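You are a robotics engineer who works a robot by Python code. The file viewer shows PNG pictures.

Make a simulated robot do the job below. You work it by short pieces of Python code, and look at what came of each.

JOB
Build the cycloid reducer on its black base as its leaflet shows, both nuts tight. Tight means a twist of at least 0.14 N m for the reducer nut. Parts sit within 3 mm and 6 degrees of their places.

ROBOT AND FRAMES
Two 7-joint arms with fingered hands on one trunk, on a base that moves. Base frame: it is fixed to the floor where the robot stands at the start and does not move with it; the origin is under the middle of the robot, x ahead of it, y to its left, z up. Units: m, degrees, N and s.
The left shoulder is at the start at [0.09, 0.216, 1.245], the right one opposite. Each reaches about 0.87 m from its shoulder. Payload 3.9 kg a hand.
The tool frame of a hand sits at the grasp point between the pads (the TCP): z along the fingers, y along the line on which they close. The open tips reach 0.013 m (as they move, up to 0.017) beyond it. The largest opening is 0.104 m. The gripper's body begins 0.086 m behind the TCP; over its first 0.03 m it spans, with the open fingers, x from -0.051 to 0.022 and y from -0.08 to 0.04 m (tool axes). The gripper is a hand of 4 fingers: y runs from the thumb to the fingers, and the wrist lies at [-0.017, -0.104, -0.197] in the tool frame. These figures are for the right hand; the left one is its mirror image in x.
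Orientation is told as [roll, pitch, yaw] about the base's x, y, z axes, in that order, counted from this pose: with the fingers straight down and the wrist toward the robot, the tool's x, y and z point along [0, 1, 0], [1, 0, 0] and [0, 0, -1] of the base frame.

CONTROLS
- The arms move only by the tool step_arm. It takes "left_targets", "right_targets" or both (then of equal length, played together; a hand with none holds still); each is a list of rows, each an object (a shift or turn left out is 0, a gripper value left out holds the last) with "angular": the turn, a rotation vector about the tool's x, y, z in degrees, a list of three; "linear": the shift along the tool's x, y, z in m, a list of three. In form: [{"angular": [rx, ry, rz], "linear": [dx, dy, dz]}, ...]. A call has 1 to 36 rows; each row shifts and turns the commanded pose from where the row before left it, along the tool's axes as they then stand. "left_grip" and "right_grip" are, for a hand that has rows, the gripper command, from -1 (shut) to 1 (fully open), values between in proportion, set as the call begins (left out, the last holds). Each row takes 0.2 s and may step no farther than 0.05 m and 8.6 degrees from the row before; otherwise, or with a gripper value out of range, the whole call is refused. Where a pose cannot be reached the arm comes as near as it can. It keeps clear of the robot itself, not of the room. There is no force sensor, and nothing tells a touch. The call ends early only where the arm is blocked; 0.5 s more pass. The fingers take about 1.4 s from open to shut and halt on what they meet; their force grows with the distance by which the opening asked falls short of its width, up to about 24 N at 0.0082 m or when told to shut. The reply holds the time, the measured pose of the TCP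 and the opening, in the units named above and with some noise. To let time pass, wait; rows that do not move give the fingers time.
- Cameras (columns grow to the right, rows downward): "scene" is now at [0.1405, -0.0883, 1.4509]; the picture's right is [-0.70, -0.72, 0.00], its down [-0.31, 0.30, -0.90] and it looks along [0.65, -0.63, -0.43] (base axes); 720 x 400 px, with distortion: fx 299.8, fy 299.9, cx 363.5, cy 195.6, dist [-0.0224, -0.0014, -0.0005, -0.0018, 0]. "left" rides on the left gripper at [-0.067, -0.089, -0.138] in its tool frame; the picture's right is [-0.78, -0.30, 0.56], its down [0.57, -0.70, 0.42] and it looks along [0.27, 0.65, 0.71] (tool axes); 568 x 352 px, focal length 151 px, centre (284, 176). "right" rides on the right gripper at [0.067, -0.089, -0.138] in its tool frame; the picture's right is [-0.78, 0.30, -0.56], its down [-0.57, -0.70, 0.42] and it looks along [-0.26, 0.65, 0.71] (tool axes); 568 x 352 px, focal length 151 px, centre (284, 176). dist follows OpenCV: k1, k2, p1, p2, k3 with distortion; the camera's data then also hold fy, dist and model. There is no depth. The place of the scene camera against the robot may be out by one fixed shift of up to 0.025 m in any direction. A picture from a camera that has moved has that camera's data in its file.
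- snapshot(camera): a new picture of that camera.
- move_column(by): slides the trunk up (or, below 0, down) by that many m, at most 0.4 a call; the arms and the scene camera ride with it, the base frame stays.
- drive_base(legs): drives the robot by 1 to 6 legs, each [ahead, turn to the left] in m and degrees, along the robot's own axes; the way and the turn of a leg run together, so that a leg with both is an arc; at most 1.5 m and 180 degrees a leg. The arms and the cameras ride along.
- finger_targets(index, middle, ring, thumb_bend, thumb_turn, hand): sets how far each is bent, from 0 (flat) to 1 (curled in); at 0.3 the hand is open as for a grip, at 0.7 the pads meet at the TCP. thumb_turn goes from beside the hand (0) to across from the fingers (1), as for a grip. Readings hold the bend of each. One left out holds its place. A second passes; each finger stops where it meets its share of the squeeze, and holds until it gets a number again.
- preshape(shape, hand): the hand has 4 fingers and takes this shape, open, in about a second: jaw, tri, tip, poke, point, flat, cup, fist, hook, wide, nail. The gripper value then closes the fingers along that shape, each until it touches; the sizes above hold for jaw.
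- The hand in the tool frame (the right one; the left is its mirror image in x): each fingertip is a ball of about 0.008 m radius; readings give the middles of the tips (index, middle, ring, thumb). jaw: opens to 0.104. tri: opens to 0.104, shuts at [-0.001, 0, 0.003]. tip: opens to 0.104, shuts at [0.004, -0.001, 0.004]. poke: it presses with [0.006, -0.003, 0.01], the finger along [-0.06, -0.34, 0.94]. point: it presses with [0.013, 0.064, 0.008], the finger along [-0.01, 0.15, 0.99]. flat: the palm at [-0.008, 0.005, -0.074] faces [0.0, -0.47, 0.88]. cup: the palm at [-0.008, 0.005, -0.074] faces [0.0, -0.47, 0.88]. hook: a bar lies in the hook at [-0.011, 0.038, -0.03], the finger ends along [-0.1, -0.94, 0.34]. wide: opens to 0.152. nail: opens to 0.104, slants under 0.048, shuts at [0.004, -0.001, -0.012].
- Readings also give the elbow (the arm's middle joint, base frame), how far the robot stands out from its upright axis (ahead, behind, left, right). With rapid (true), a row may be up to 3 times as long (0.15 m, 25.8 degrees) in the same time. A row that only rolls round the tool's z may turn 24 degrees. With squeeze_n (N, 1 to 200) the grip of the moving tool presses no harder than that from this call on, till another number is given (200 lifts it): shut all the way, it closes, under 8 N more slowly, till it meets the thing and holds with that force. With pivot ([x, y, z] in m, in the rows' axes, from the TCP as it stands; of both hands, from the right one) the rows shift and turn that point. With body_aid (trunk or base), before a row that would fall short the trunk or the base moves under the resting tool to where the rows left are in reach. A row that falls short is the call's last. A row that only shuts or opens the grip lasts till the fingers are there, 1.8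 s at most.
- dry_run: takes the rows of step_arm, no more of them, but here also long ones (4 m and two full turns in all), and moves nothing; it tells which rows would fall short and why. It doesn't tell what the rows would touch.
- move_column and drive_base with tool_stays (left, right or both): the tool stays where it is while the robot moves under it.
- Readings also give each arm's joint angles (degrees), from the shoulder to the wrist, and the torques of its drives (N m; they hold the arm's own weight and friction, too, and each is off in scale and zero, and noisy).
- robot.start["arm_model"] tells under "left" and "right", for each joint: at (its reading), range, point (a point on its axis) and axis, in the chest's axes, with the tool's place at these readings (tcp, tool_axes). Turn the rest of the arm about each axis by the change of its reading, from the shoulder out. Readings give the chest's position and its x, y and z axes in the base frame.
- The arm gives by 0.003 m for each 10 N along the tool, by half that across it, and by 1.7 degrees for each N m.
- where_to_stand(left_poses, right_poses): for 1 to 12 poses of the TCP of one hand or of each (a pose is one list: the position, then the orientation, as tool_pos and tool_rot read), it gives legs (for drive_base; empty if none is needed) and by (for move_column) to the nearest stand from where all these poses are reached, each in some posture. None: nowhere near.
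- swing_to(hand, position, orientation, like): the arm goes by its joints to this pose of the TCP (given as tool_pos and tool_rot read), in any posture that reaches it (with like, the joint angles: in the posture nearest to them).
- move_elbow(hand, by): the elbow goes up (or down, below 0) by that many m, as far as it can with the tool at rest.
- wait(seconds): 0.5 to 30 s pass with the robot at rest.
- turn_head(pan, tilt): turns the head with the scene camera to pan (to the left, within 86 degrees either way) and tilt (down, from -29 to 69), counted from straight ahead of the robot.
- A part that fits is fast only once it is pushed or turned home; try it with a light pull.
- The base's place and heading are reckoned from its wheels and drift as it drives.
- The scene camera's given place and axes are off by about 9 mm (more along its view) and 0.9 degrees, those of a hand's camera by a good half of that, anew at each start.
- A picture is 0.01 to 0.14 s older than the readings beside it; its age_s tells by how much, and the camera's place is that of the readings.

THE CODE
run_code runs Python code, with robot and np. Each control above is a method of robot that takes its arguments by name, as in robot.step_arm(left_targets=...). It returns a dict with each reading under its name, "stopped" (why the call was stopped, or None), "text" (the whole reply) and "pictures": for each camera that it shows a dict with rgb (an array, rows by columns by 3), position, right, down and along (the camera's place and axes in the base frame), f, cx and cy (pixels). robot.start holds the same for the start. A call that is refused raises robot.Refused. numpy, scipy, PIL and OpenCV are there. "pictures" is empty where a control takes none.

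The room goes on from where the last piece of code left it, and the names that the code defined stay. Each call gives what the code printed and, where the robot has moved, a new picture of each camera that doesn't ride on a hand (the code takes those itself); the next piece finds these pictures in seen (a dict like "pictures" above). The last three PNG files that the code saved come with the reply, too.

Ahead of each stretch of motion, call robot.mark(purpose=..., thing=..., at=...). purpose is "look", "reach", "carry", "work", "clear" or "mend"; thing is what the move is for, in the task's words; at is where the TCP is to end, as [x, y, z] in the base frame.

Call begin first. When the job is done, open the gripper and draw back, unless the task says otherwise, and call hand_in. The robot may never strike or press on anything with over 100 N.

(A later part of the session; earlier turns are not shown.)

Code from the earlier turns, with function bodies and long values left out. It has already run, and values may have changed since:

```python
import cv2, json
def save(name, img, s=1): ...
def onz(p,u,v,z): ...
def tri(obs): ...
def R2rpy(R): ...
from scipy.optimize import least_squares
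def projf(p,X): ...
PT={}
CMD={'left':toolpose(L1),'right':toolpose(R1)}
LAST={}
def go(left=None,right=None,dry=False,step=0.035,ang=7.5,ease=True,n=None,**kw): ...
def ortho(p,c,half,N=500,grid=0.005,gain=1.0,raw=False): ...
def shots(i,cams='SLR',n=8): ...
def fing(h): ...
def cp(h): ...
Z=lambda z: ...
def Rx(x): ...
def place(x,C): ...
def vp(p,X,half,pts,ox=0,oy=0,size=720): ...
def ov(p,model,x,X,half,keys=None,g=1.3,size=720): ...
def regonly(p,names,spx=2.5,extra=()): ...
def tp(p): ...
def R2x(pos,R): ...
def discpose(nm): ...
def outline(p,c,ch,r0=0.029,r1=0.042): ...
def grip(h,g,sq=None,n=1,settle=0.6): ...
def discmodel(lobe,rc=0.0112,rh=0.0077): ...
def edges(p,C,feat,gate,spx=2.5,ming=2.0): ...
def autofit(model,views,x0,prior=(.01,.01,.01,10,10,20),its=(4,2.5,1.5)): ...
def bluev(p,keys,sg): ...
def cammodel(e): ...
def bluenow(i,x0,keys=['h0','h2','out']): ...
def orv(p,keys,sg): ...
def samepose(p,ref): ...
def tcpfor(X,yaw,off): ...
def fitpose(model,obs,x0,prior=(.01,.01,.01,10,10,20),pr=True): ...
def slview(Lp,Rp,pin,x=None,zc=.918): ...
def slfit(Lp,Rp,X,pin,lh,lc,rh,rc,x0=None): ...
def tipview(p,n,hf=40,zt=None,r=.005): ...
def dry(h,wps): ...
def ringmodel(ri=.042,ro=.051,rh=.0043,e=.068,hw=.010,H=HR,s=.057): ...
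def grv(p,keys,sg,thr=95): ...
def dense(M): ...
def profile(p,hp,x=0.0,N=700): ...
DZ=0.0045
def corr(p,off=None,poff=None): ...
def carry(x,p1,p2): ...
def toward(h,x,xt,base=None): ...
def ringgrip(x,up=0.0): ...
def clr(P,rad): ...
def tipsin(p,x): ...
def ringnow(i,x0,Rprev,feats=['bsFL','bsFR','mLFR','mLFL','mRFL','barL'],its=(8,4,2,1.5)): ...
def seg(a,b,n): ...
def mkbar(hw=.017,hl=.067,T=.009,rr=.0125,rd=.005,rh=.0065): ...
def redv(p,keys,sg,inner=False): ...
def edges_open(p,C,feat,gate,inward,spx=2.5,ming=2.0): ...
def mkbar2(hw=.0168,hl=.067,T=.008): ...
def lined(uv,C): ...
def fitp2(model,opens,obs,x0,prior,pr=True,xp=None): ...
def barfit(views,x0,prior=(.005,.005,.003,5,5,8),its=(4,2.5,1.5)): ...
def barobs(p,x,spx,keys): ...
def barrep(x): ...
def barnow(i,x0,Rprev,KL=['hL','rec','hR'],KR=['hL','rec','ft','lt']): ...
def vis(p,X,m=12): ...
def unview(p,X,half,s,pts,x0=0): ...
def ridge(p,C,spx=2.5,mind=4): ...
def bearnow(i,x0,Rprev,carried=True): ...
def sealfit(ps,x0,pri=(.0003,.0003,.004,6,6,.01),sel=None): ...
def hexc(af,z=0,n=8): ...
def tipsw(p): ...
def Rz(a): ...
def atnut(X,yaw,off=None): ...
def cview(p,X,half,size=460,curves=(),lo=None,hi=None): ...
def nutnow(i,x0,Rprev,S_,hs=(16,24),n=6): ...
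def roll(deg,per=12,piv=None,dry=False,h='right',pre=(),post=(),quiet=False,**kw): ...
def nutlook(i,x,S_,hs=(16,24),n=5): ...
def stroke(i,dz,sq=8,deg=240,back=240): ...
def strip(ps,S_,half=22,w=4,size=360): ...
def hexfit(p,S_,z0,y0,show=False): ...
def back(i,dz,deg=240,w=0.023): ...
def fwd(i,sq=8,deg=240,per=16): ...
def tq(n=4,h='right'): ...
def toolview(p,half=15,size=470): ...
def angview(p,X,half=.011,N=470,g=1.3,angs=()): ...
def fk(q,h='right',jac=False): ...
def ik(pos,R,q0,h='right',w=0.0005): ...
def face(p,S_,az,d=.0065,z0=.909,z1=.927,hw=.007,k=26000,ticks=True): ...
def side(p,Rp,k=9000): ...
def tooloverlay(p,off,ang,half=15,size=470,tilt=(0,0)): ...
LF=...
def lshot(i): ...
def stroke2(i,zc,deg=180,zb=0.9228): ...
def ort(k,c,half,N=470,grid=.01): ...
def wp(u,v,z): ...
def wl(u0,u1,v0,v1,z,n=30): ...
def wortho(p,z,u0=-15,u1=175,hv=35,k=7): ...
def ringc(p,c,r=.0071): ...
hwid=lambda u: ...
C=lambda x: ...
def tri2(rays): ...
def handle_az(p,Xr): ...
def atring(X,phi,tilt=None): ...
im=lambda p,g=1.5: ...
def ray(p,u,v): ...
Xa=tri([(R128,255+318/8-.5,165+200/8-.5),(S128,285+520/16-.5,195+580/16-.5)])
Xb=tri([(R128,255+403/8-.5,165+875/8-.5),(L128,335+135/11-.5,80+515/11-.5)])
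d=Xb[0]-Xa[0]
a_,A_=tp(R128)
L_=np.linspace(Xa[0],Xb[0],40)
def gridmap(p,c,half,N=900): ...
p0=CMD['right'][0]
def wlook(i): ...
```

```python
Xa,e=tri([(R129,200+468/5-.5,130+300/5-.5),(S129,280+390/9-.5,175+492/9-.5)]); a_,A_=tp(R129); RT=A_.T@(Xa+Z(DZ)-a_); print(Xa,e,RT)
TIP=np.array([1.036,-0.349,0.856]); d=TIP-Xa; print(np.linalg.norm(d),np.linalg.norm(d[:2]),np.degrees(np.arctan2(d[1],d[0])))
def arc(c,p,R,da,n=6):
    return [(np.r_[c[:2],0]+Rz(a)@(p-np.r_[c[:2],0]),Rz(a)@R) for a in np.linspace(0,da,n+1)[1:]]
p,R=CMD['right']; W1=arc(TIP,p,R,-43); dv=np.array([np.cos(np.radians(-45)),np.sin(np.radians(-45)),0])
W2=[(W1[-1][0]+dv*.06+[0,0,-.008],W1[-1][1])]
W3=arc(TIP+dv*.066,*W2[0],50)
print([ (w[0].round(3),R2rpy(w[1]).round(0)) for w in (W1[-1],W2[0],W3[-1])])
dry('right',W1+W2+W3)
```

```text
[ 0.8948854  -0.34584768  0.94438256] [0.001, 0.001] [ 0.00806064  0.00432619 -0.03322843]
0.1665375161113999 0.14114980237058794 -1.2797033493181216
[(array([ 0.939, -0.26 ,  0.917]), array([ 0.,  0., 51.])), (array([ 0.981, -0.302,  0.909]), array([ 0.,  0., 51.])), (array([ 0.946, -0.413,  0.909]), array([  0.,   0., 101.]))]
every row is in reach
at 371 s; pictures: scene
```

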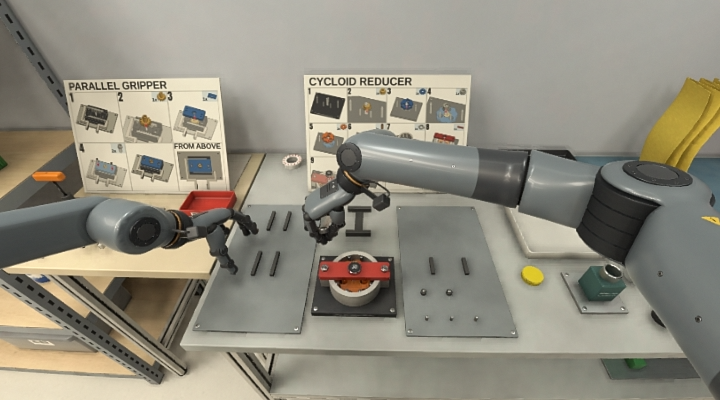

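```python
go(right=W1,ang=4.5)
def wlook(i):
    Sp,Lp,Rp=shots(i,'SLR',6); regonly(Lp,LF)
    save('b.png',np.hstack([gridmap(Lp,np.array([1.0,-0.36,0.856]),.13,700),gridmap(Rp,np.array([1.0,-0.36,0.856]),.13,700)]))
    save('a.png',im(Rp,1.5)[130:330,200:400],4.5)
wlook(130)
```

```text
t 373.7 stopped: None
right pos [0.9401, -0.2597, 0.9165] rot [-0.2, -0.2, 51.0] err mm [ 1.6 -0.1 -0.6] w 0.0006 q [80.9, 20.7, -88.5, 78.4, 64.8, -39.1, 33.6]
left cam-derived [ 0.8903 -0.1687  0.9063] [-1.779e+01  1.000e-02 -6.090e+00] minus cmd mm [-0.46 -0.35  0.28] [ 0.21 -0.01 -0.09]
right cam-derived [ 0.9395 -0.2605  0.9149] [-0.26 -0.22 50.95] minus cmd mm [ 0.94 -0.85 -2.14] [ 0.01 -0.34 -0.05]
L130 2 rms 0.14 [ 0.32 -0.07  0.08] []
at 374 s; pictures: scene, b.png, a.png
```

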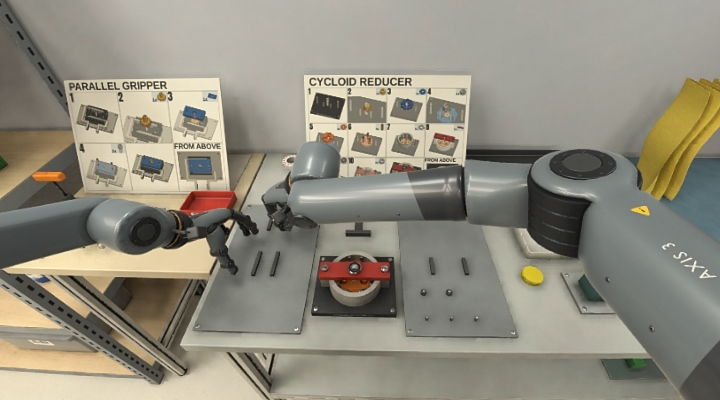

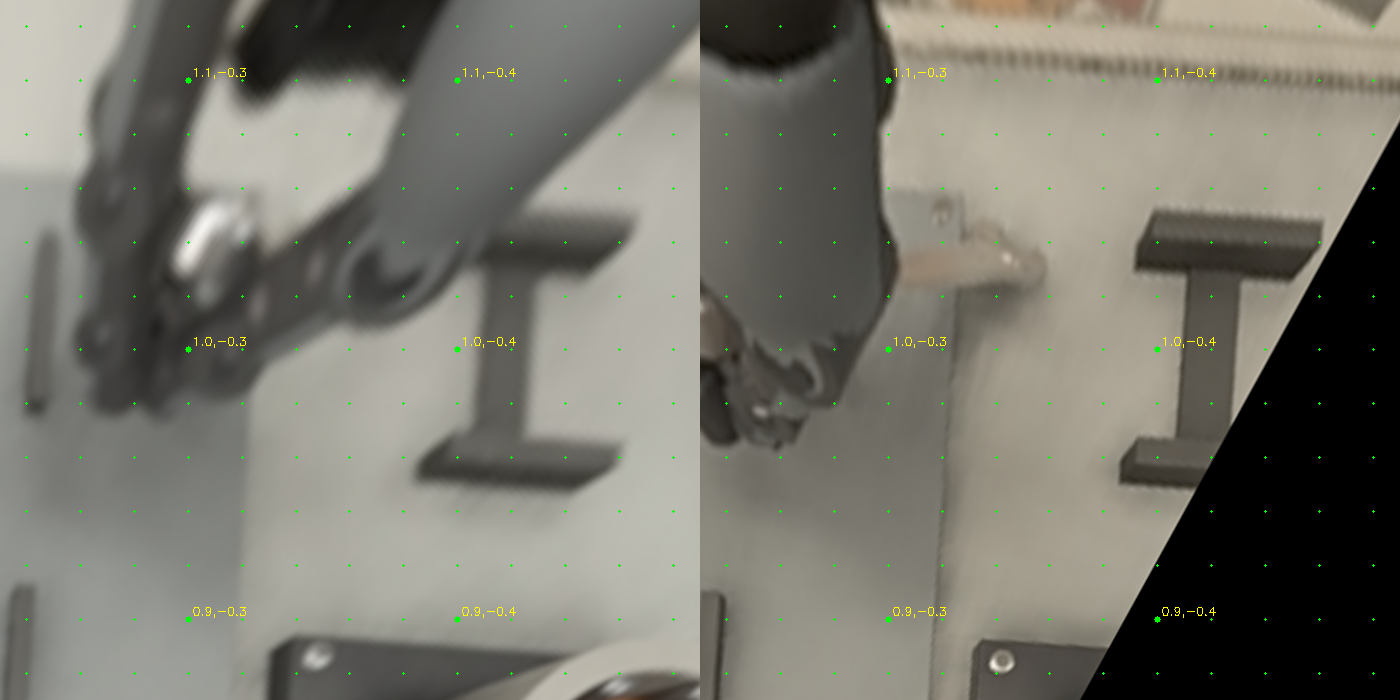

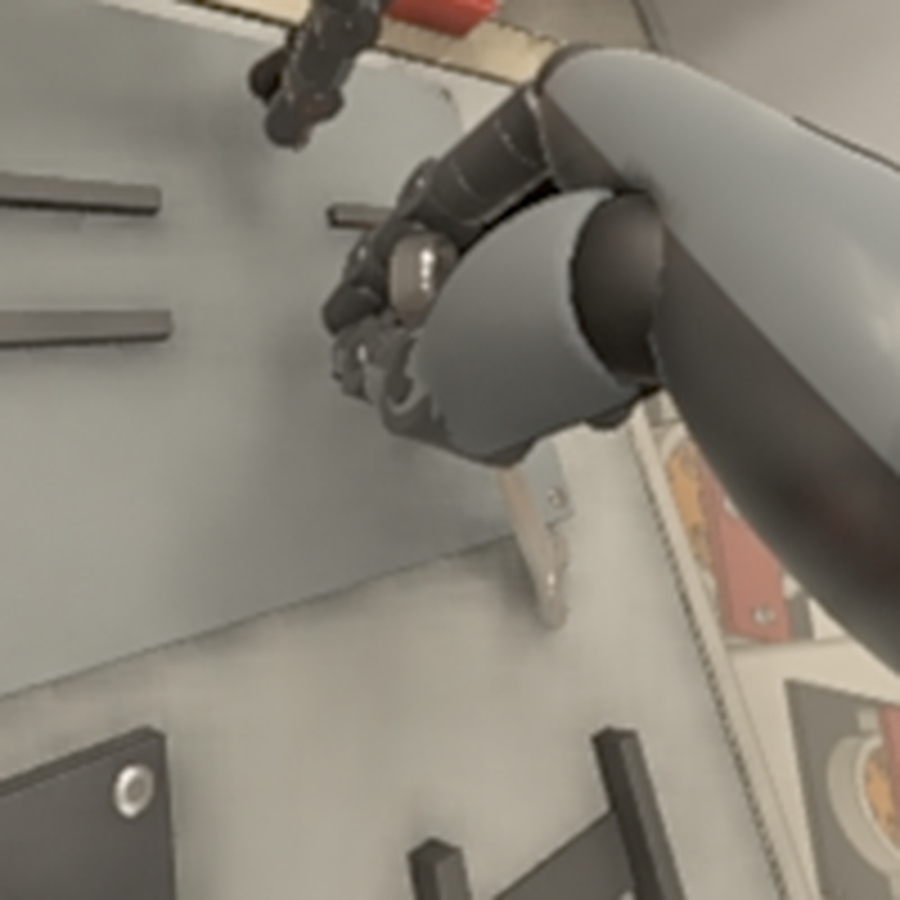

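```python
go(right=W2,step=.012); wlook(131)
```

```text
t 376.2 stopped: None
right pos [0.9819, -0.3027, 0.9092] rot [-0.2, -0.2, 51.0] err mm [ 0.9 -0.6  0.1] w 0.0009 q [80.3, 22.3, -88.3, 71.8, 74.3, -36.3, 20.9]
left cam-derived [ 0.8903 -0.1687  0.9062] [-17.79   0.02  -6.1 ] minus cmd mm [-0.39 -0.38  0.16] [ 0.21 -0.   -0.1 ]
right cam-derived [ 0.9809 -0.3021  0.9075] [-0.23 -0.26 51.03] minus cmd mm [-0.01 -0.05 -1.61] [ 0.06 -0.35  0.03]
L131 2 rms 0.14 [ 0.28 -0.07  0.1 ] []
at 376 s; pictures: scene, b.png, a.png
```

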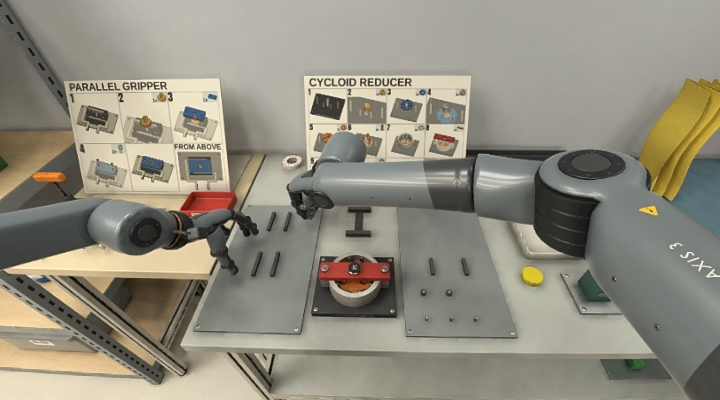

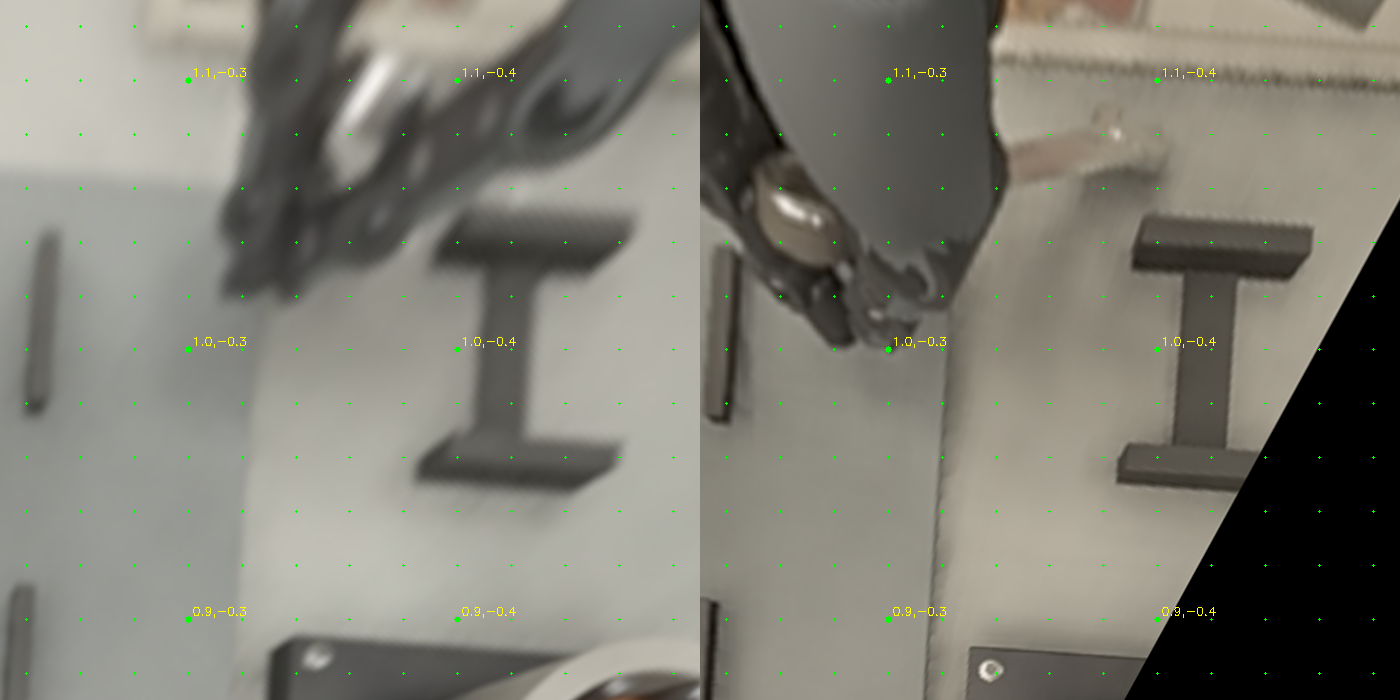

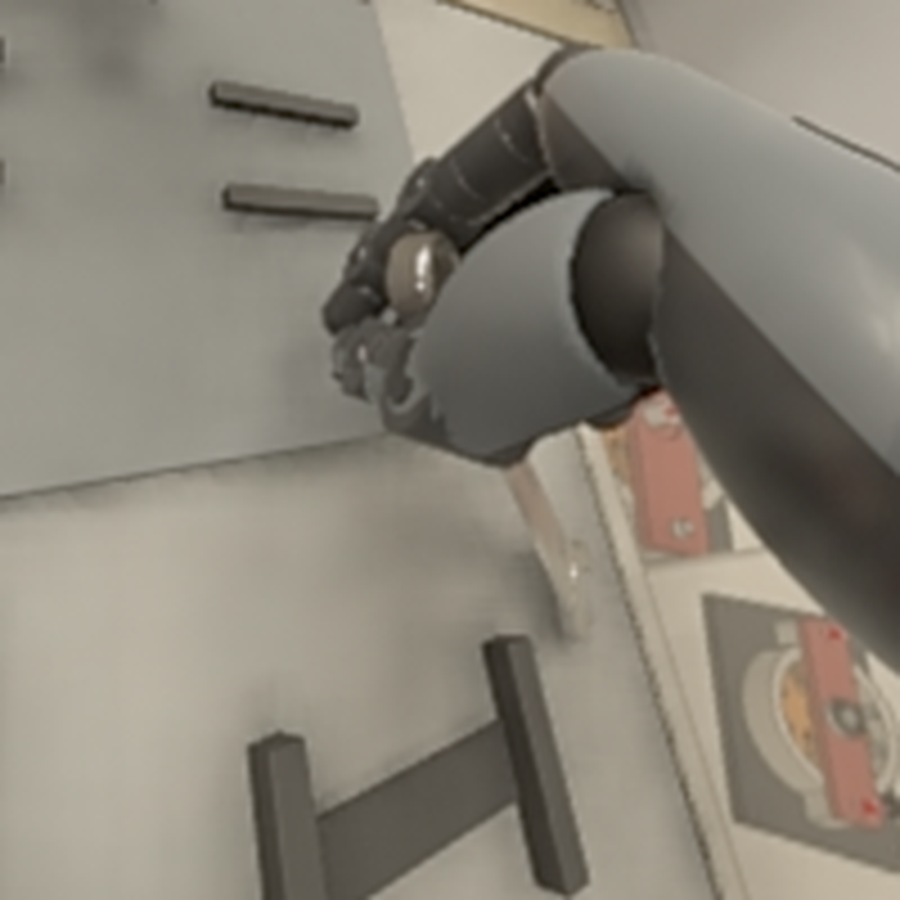

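```python
import inspect
print(CMD['right'][0], R2rpy(CMD['right'][1]))
print(LAST.keys())
print([ (np.round(w[0],4)) for w in W3])
wlook(132)
```

```text
[ 0.98095664 -0.30206667  0.9090858 ] [ 0.  0. 51.]
dict_keys(['stopped', 'text', 'time', 'left_tool_pos', 'left_tool_rot', 'left_width', 'left_shape', 'left_bend', 'left_fingertips', 'left_joint angles', 'left_joint torques', 'left_elbow', 'right_tool_pos', 'right_tool_rot', 'right_width', 'right_shape', 'right_bend', 'right_fingertips', 'right_joint angles', 'right_joint torques', 'right_elbow', "left joints allow a turn about the tool's z of", "right joints allow a turn about the tool's z of", 'trunk travel left (down, up)', 'robot x, y, heading', 'stands out', 'chest position', 'chest axes', 'head pan, tilt', 'pictures', 'right hand out of reach, approached as far as the arm can'])
[array([ 0.9685, -0.3178,  0.9091]), array([ 0.9584, -0.3352,  0.9091]), array([ 0.9509, -0.3538,  0.9091]), array([ 0.9463, -0.3734,  0.9091]), array([ 0.9445, -0.3934,  0.9091]), array([ 0.9456, -0.4134,  0.9091])]
left cam-derived [ 0.8903 -0.1687  0.9062] [-17.79   0.02  -6.1 ] minus cmd mm [-0.39 -0.38  0.16] [ 0.21 -0.   -0.1 ]
right cam-derived [ 0.9809 -0.3021  0.9075] [-0.23 -0.26 51.03] minus cmd mm [-0.01 -0.05 -1.61] [ 0.06 -0.35  0.03]
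L132 2 rms 0.14 [ 0.28 -0.07  0.1 ] []
at 376 s; pictures: b.png, a.png
```

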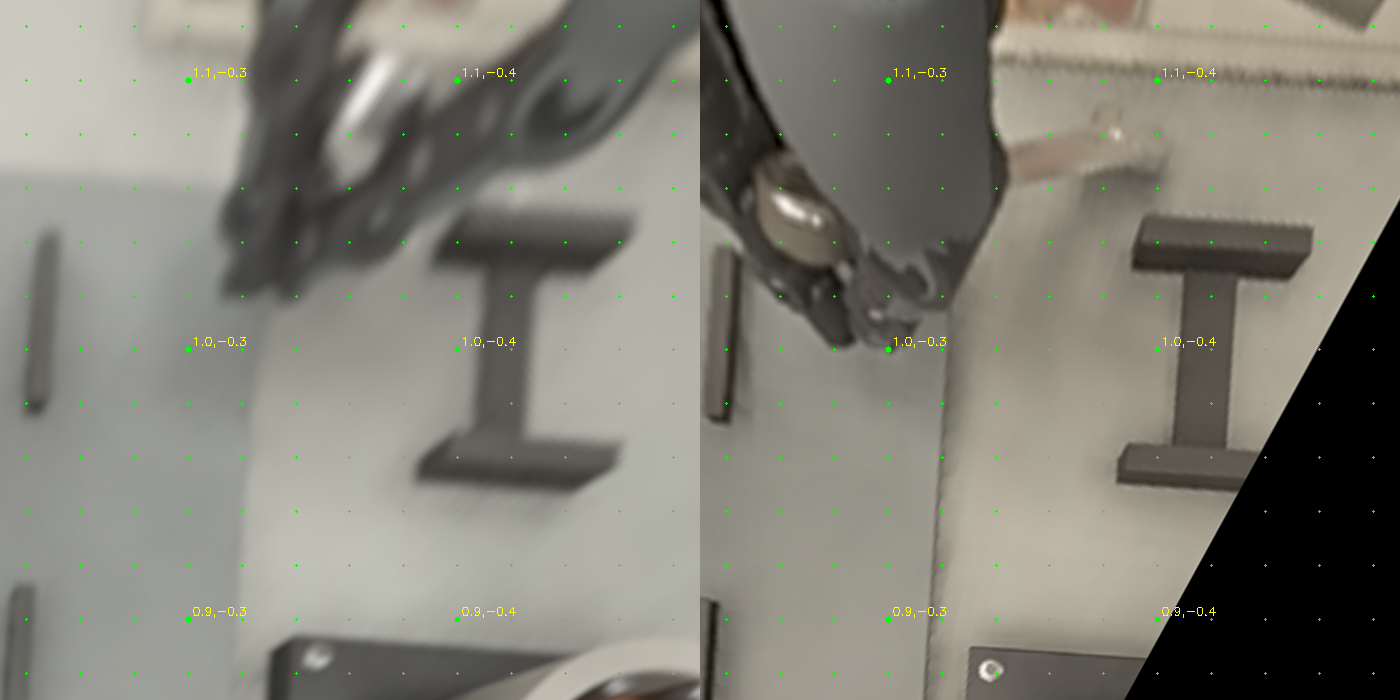

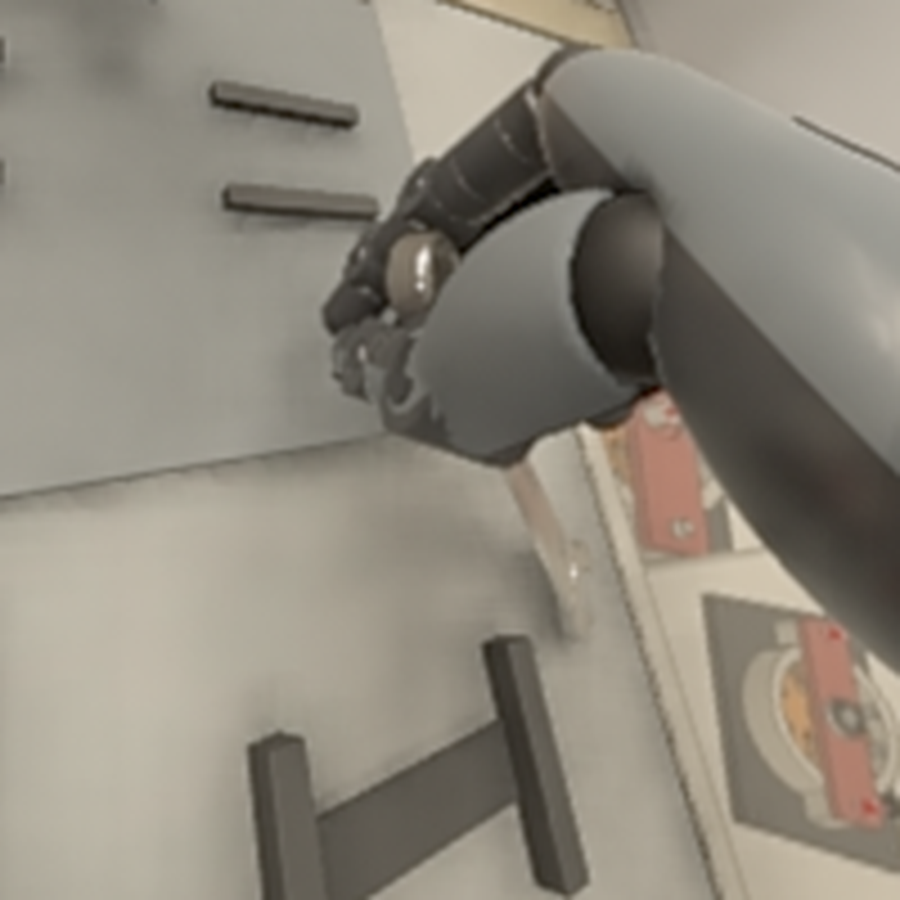

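```python
robot.mark(purpose='mend',thing='wrench',at=[0.946,-0.413,0.909])
go(right=W3,ang=4.5)
wlook(133)
save('c.png',im(S133,1.3),2)
```

```text
t 379.3 stopped: None
right pos [0.9449, -0.4128, 0.9107] rot [0.0, 0.1, 100.8] err mm [-0.7  0.6  1.6] w 0.0009 q [72.4, 30.4, -68.7, 65.6, 111.3, -65.5, -63.3]
left cam-derived [ 0.8903 -0.1686  0.9063] [-1.779e+01  1.000e-02 -6.090e+00] minus cmd mm [-0.46 -0.26  0.28] [ 0.21 -0.01 -0.09]
right cam-derived [ 0.946  -0.4146  0.909 ] [-6.0000e-02  9.0000e-02  1.0079e+02] minus cmd mm [ 0.42 -1.18 -0.05] [-0.07 -0.07 -0.21]
L133 2 rms 0.16 [ 0.32 -0.08  0.12] []
at 379 s; pictures: scene, b.png, a.png, c.png
```

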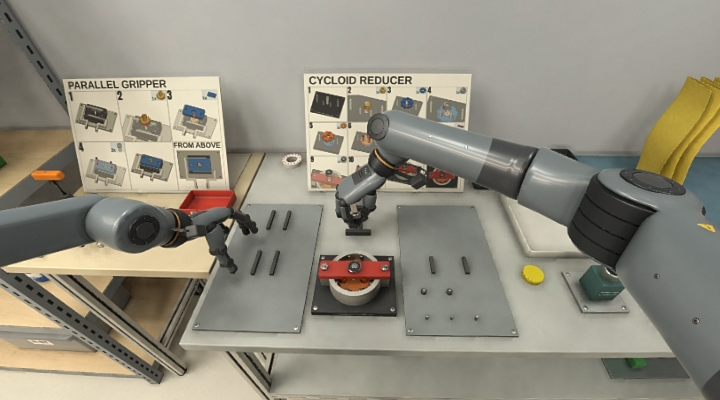

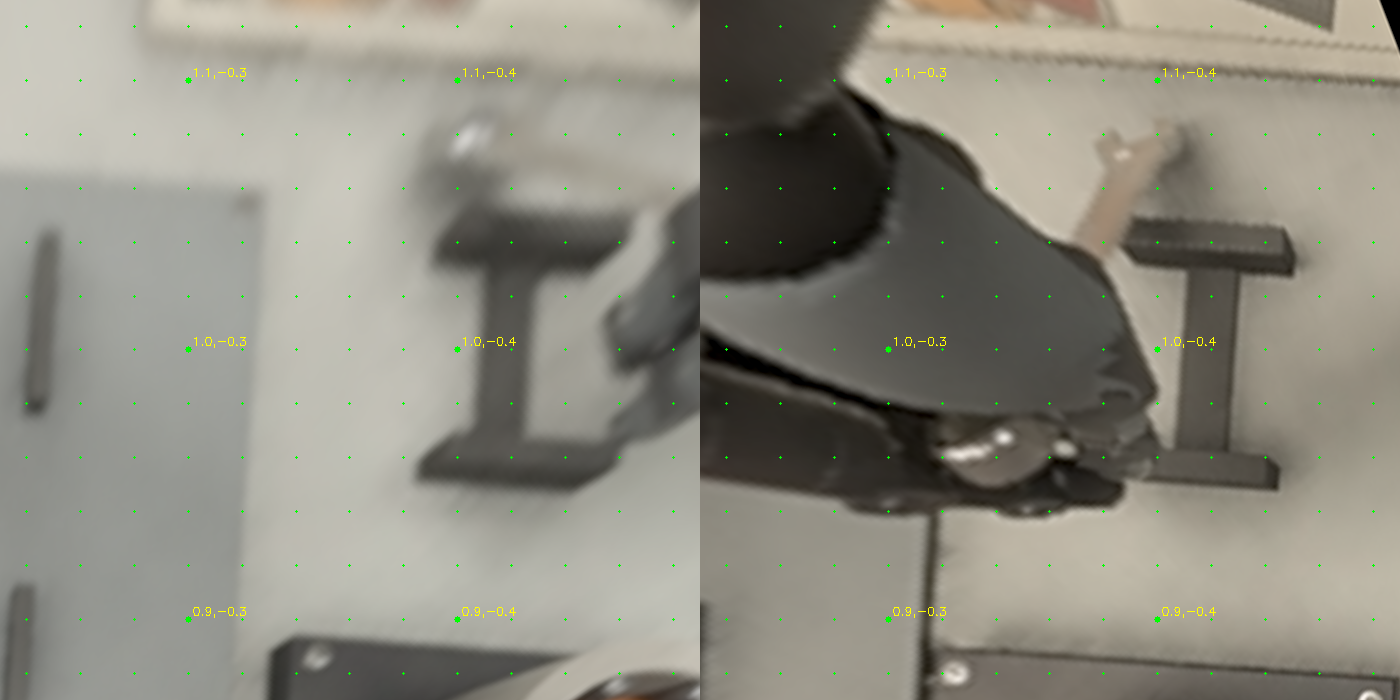

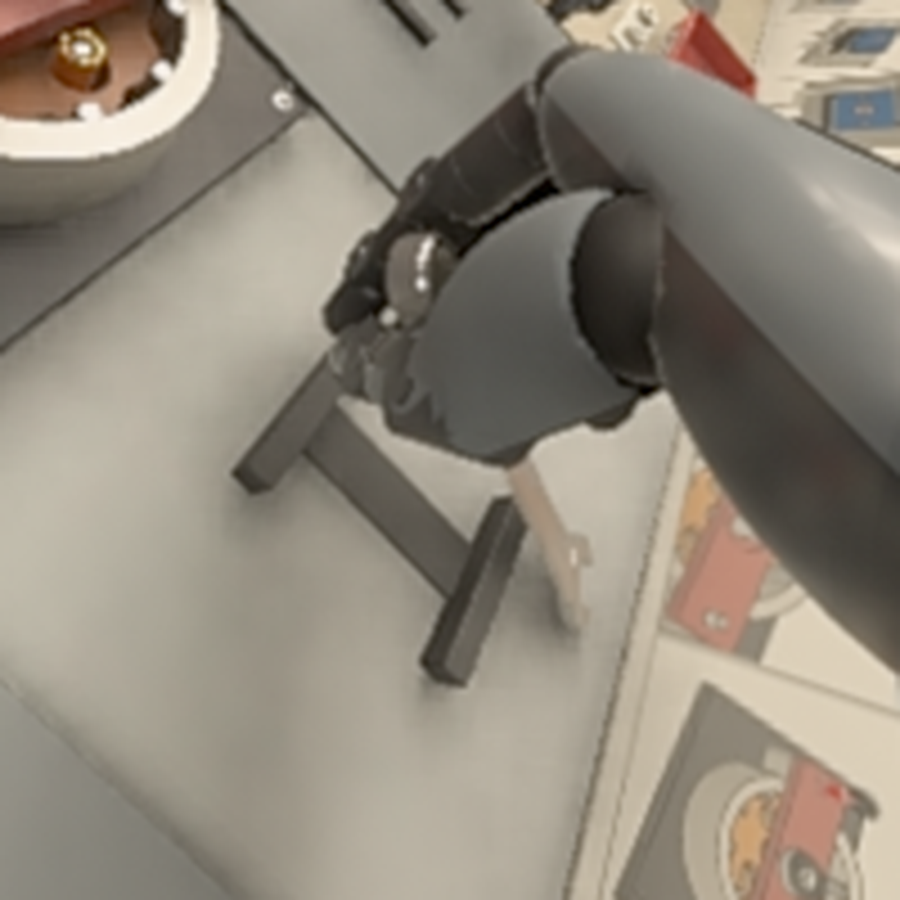

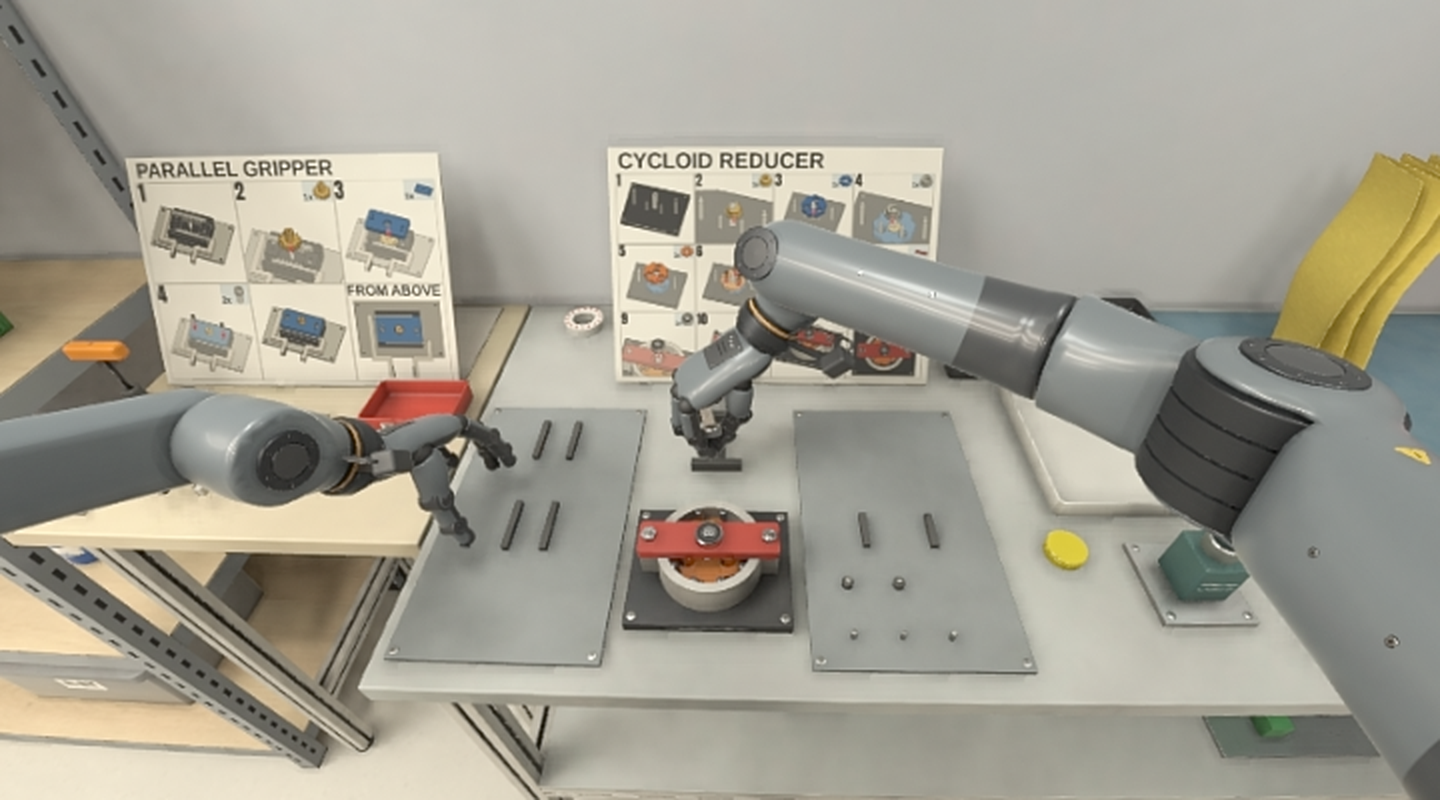

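```python
print(np.array(LAST['right_fingertips'])*1000, LAST['right_bend'])
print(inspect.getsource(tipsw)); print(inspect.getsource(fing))
print(tipsw('right') if tipsw.__code__.co_argcount==1 else '')
print(LAST['text'])
regonly(R133,['bsBL','bsBR','mLFL'])
save('a.png',cview(R133,np.array([0.95,-0.414,0.91]),0.06,800,[]))
save('b.png',cview(L133,np.array([0.96,-0.414,0.90]),0.09,800,[]))
save('c.png',cview(S133,np.array([0.96,-0.414,0.90]),0.09,800,[]))
```

```text
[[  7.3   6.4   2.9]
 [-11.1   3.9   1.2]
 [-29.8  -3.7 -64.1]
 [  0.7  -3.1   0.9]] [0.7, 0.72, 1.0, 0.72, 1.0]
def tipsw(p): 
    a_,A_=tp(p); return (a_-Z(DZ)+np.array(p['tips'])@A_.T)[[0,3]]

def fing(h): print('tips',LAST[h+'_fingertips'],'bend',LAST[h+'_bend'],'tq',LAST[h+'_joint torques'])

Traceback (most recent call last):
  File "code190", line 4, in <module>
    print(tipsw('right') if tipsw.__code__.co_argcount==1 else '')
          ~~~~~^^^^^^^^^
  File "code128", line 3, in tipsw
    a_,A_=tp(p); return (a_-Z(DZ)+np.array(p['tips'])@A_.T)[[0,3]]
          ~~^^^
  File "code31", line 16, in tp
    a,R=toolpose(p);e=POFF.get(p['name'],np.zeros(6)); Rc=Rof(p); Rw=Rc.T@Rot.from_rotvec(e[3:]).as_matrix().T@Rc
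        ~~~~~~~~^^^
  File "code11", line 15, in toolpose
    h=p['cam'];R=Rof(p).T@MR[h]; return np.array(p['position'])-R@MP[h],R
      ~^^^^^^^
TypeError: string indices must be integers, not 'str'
at 379 s; pictures: none, as the robot has not moved
```

```python
print(LAST['text'])
save('a.png',cview(R133,np.array([0.95,-0.414,0.91]),0.06,800,[]))
save('b.png',cview(L133,np.array([0.96,-0.414,0.90]),0.09,800,[]))
save('c.png',cview(S133,np.array([0.96,-0.414,0.90]),0.09,800,[]))
```

```text
time: 379.3
left_tool_pos: [0.892, -0.1705, 0.9065]
left_tool_rot: [-18.0, 0.0, -6.0]
left_width: 0.0805
left_shape: tri
left_bend: [0.38, 0.39, 0.95, 0.4, 0.99]
left_fingertips: [[-0.0111, 0.0491, 0.004], [0.0103, 0.0493, 0.0036], [0.0299, -0.0069, -0.0541], [0.0, -0.0502, 0.003]]
left_joint angles: [55.6, 88.2, -80.8, 100.1, -84.2, 20.6, -157.9]
left_joint torques: [10.29, 8.24, 9.7, 0.43, 0.47, -1.06, -0.2]
left_elbow: [0.5381, 0.079, 1.2477]
right_tool_pos: [0.9449, -0.4128, 0.9107]
right_tool_rot: [0.0, 0.1, 100.8]
right_width: 0.0009
right_shape: tri
right_bend: [0.7, 0.72, 1.0, 0.72, 1.0]
right_fingertips: [[0.0073, 0.0064, 0.0029], [-0.0111, 0.0039, 0.0012], [-0.0298, -0.0037, -0.0641], [0.0007, -0.0031, 0.0009]]
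right_joint angles: [72.4, 30.4, -68.7, 65.6, 111.3, -65.5, -63.3]
right_joint torques: [19.87, 3.62, 9.99, 1.33, -0.03, 0.17, -0.14]
right_elbow: [0.6906, -0.6975, 1.1753]
right joints allow a turn about the tool's z of: [200.0, -30.0]
trunk travel left (down, up): [-0.675, 0.265]
robot x, y, heading: [0.3295, -0.405, -1.9]
stands out: [0.704, 0.241, 0.562, 0.349]
chest position: [0.3316, -0.4075, 1.2241]
chest axes: [[0.9995, -0.0324, -0.0002], [0.0324, 0.9995, -0.0002], [0.0002, 0.0002, 1.0]]
head pan, tilt: [-0.1, 42.0]
at 379 s; pictures: a.png, b.png, c.png
```

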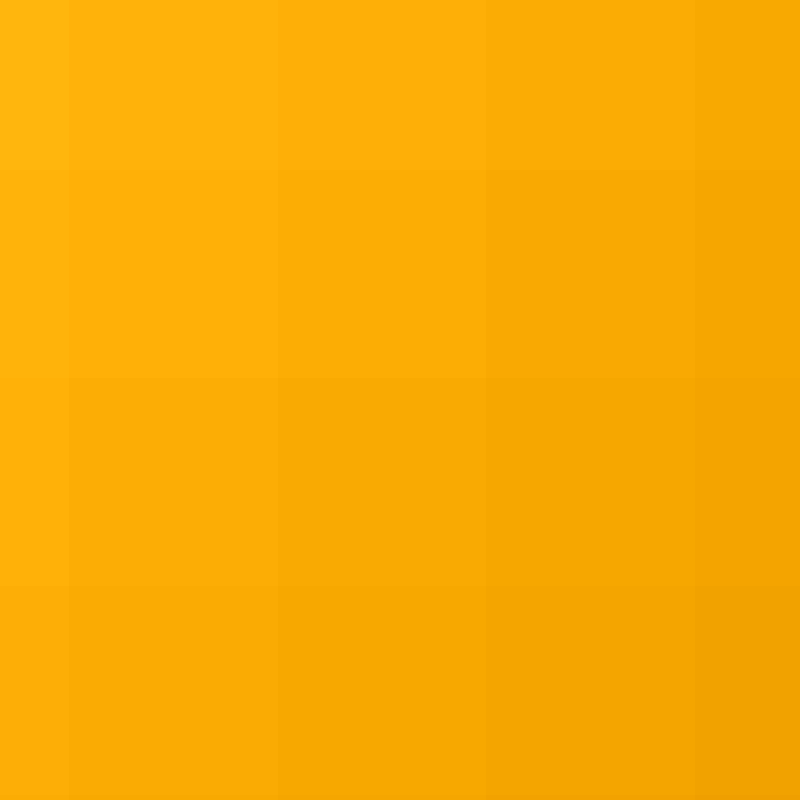

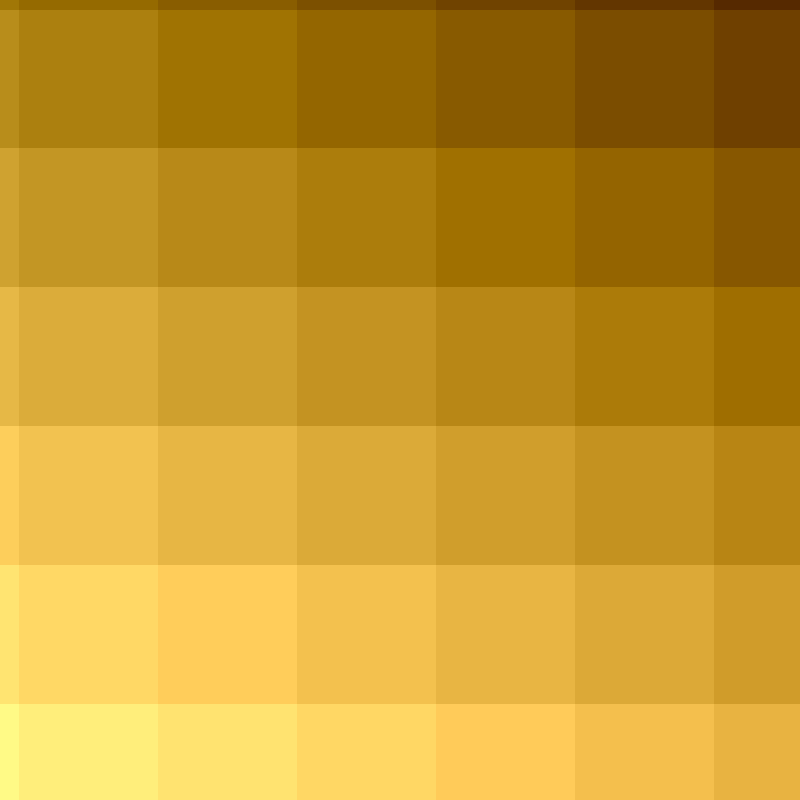

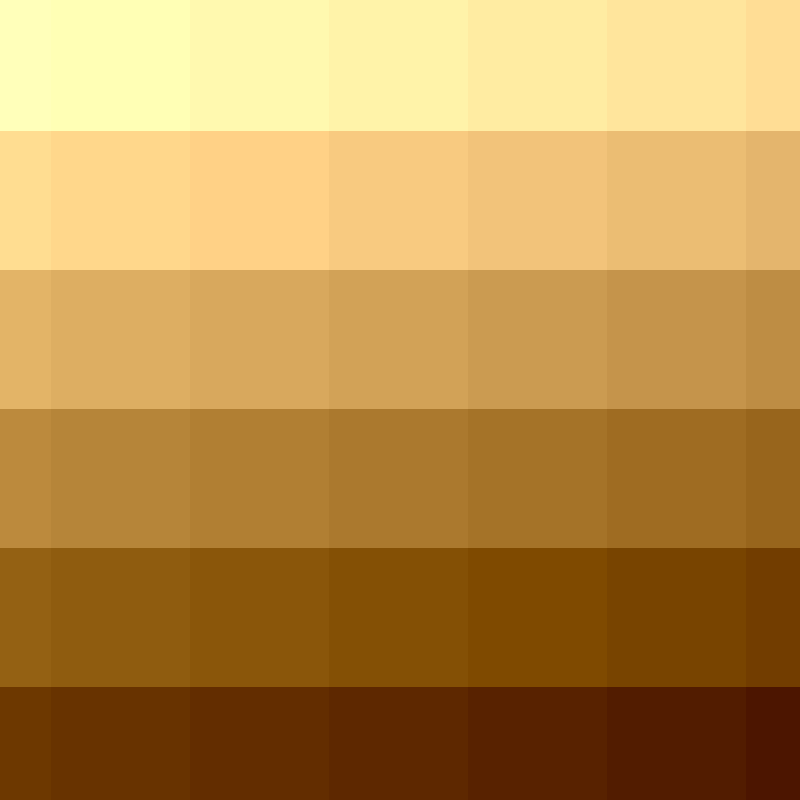

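```python
save('a.png',cview(R133,np.array([0.95,-0.414,0.91]),55,800,[]))
save('b.png',cview(L133,np.array([0.96,-0.414,0.90]),45,800,[]))
save('c.png',cview(S133,np.array([0.96,-0.414,0.90]),40,800,[]))
```

```text
at 379 s; pictures: a.png, b.png, c.png
```

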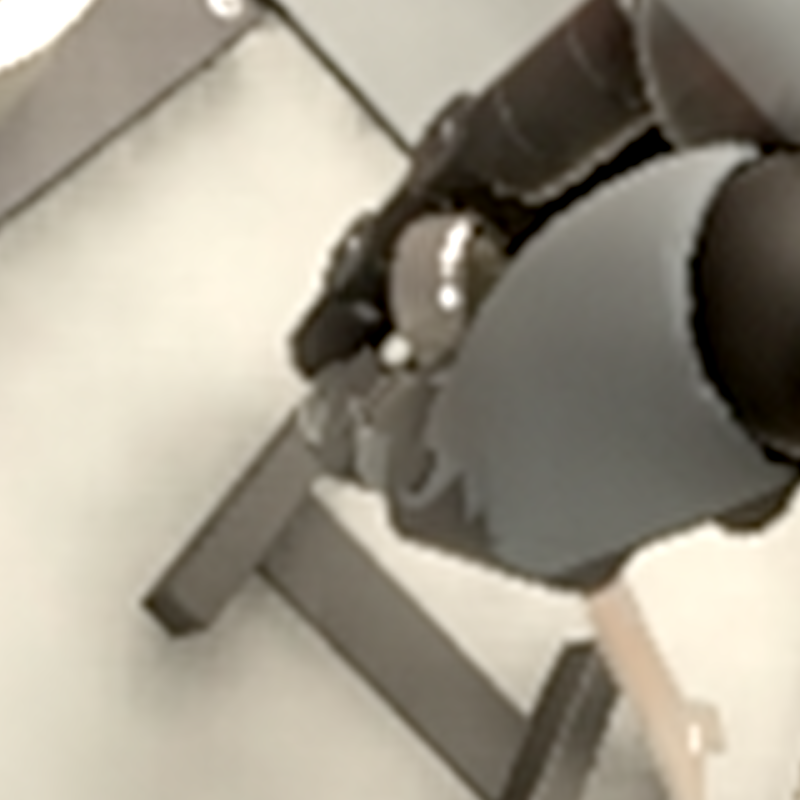

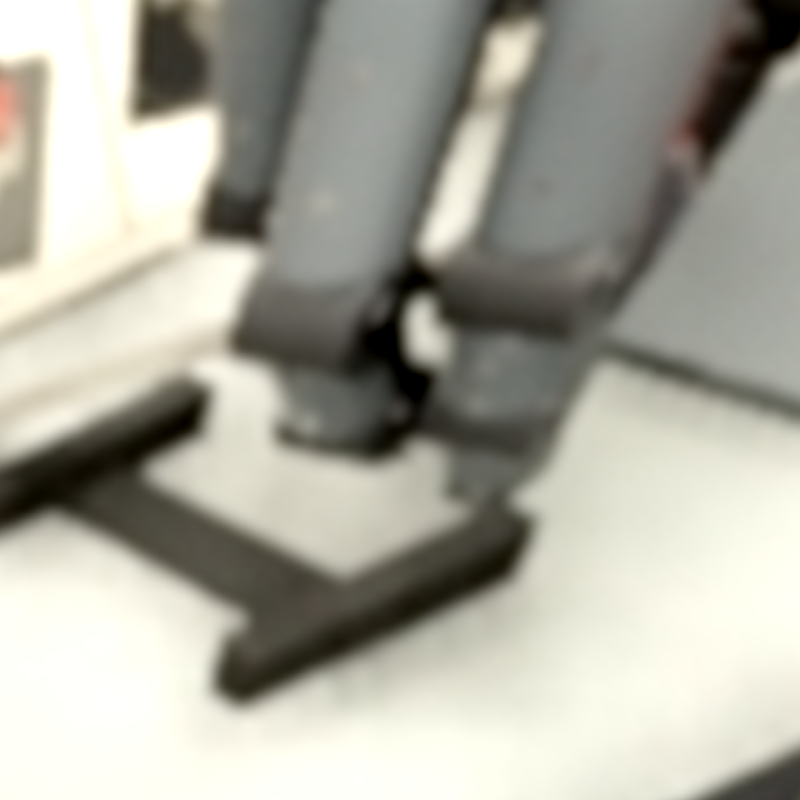

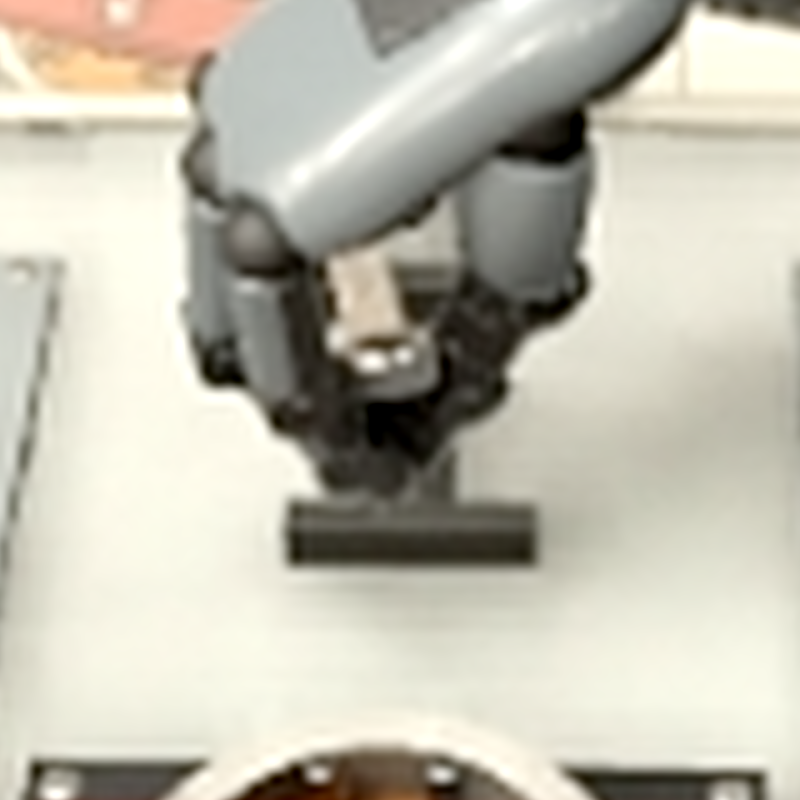

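```python
robot.mark(purpose='mend',thing='wrench',at=[0.9235,-0.4163,0.878])
W=[((0.936,-0.4148,0.898),100),((0.926,-0.416,0.887),99),((0.9235,-0.4163,0.878),98)]
if dry('right',W): go(right=W,step=0.006)
wlook(134)
save('c.png',np.hstack([cview(S134,np.array([0.96,-0.414,0.88]),40,700,[]),cview(L134,np.array([0.99,-0.414,0.87]),45,700,[])]))
```

```text
every row is in reach
t 381.3 stopped: None
right pos [0.9243, -0.4166, 0.8791] rot [0.2, 0.2, 98.1] err mm [ 0.8 -0.3  1.1] w 0.0009 q [69.7, 34.4, -72.4, 74.0, 109.8, -58.6, -58.5]
left cam-derived [ 0.8903 -0.1686  0.9062] [-17.79   0.02  -6.09] minus cmd mm [-0.38 -0.27  0.17] [ 0.21 -0.   -0.09]
right cam-derived [ 0.9229 -0.4182  0.8784] [ 0.14  0.13 97.98] minus cmd mm [-0.65 -1.91  0.44] [-0.14  0.12 -0.02]
L134 2 rms 0.18 [ 0.32 -0.12  0.15] []
at 381 s; pictures: scene, b.png, a.png, c.png
```

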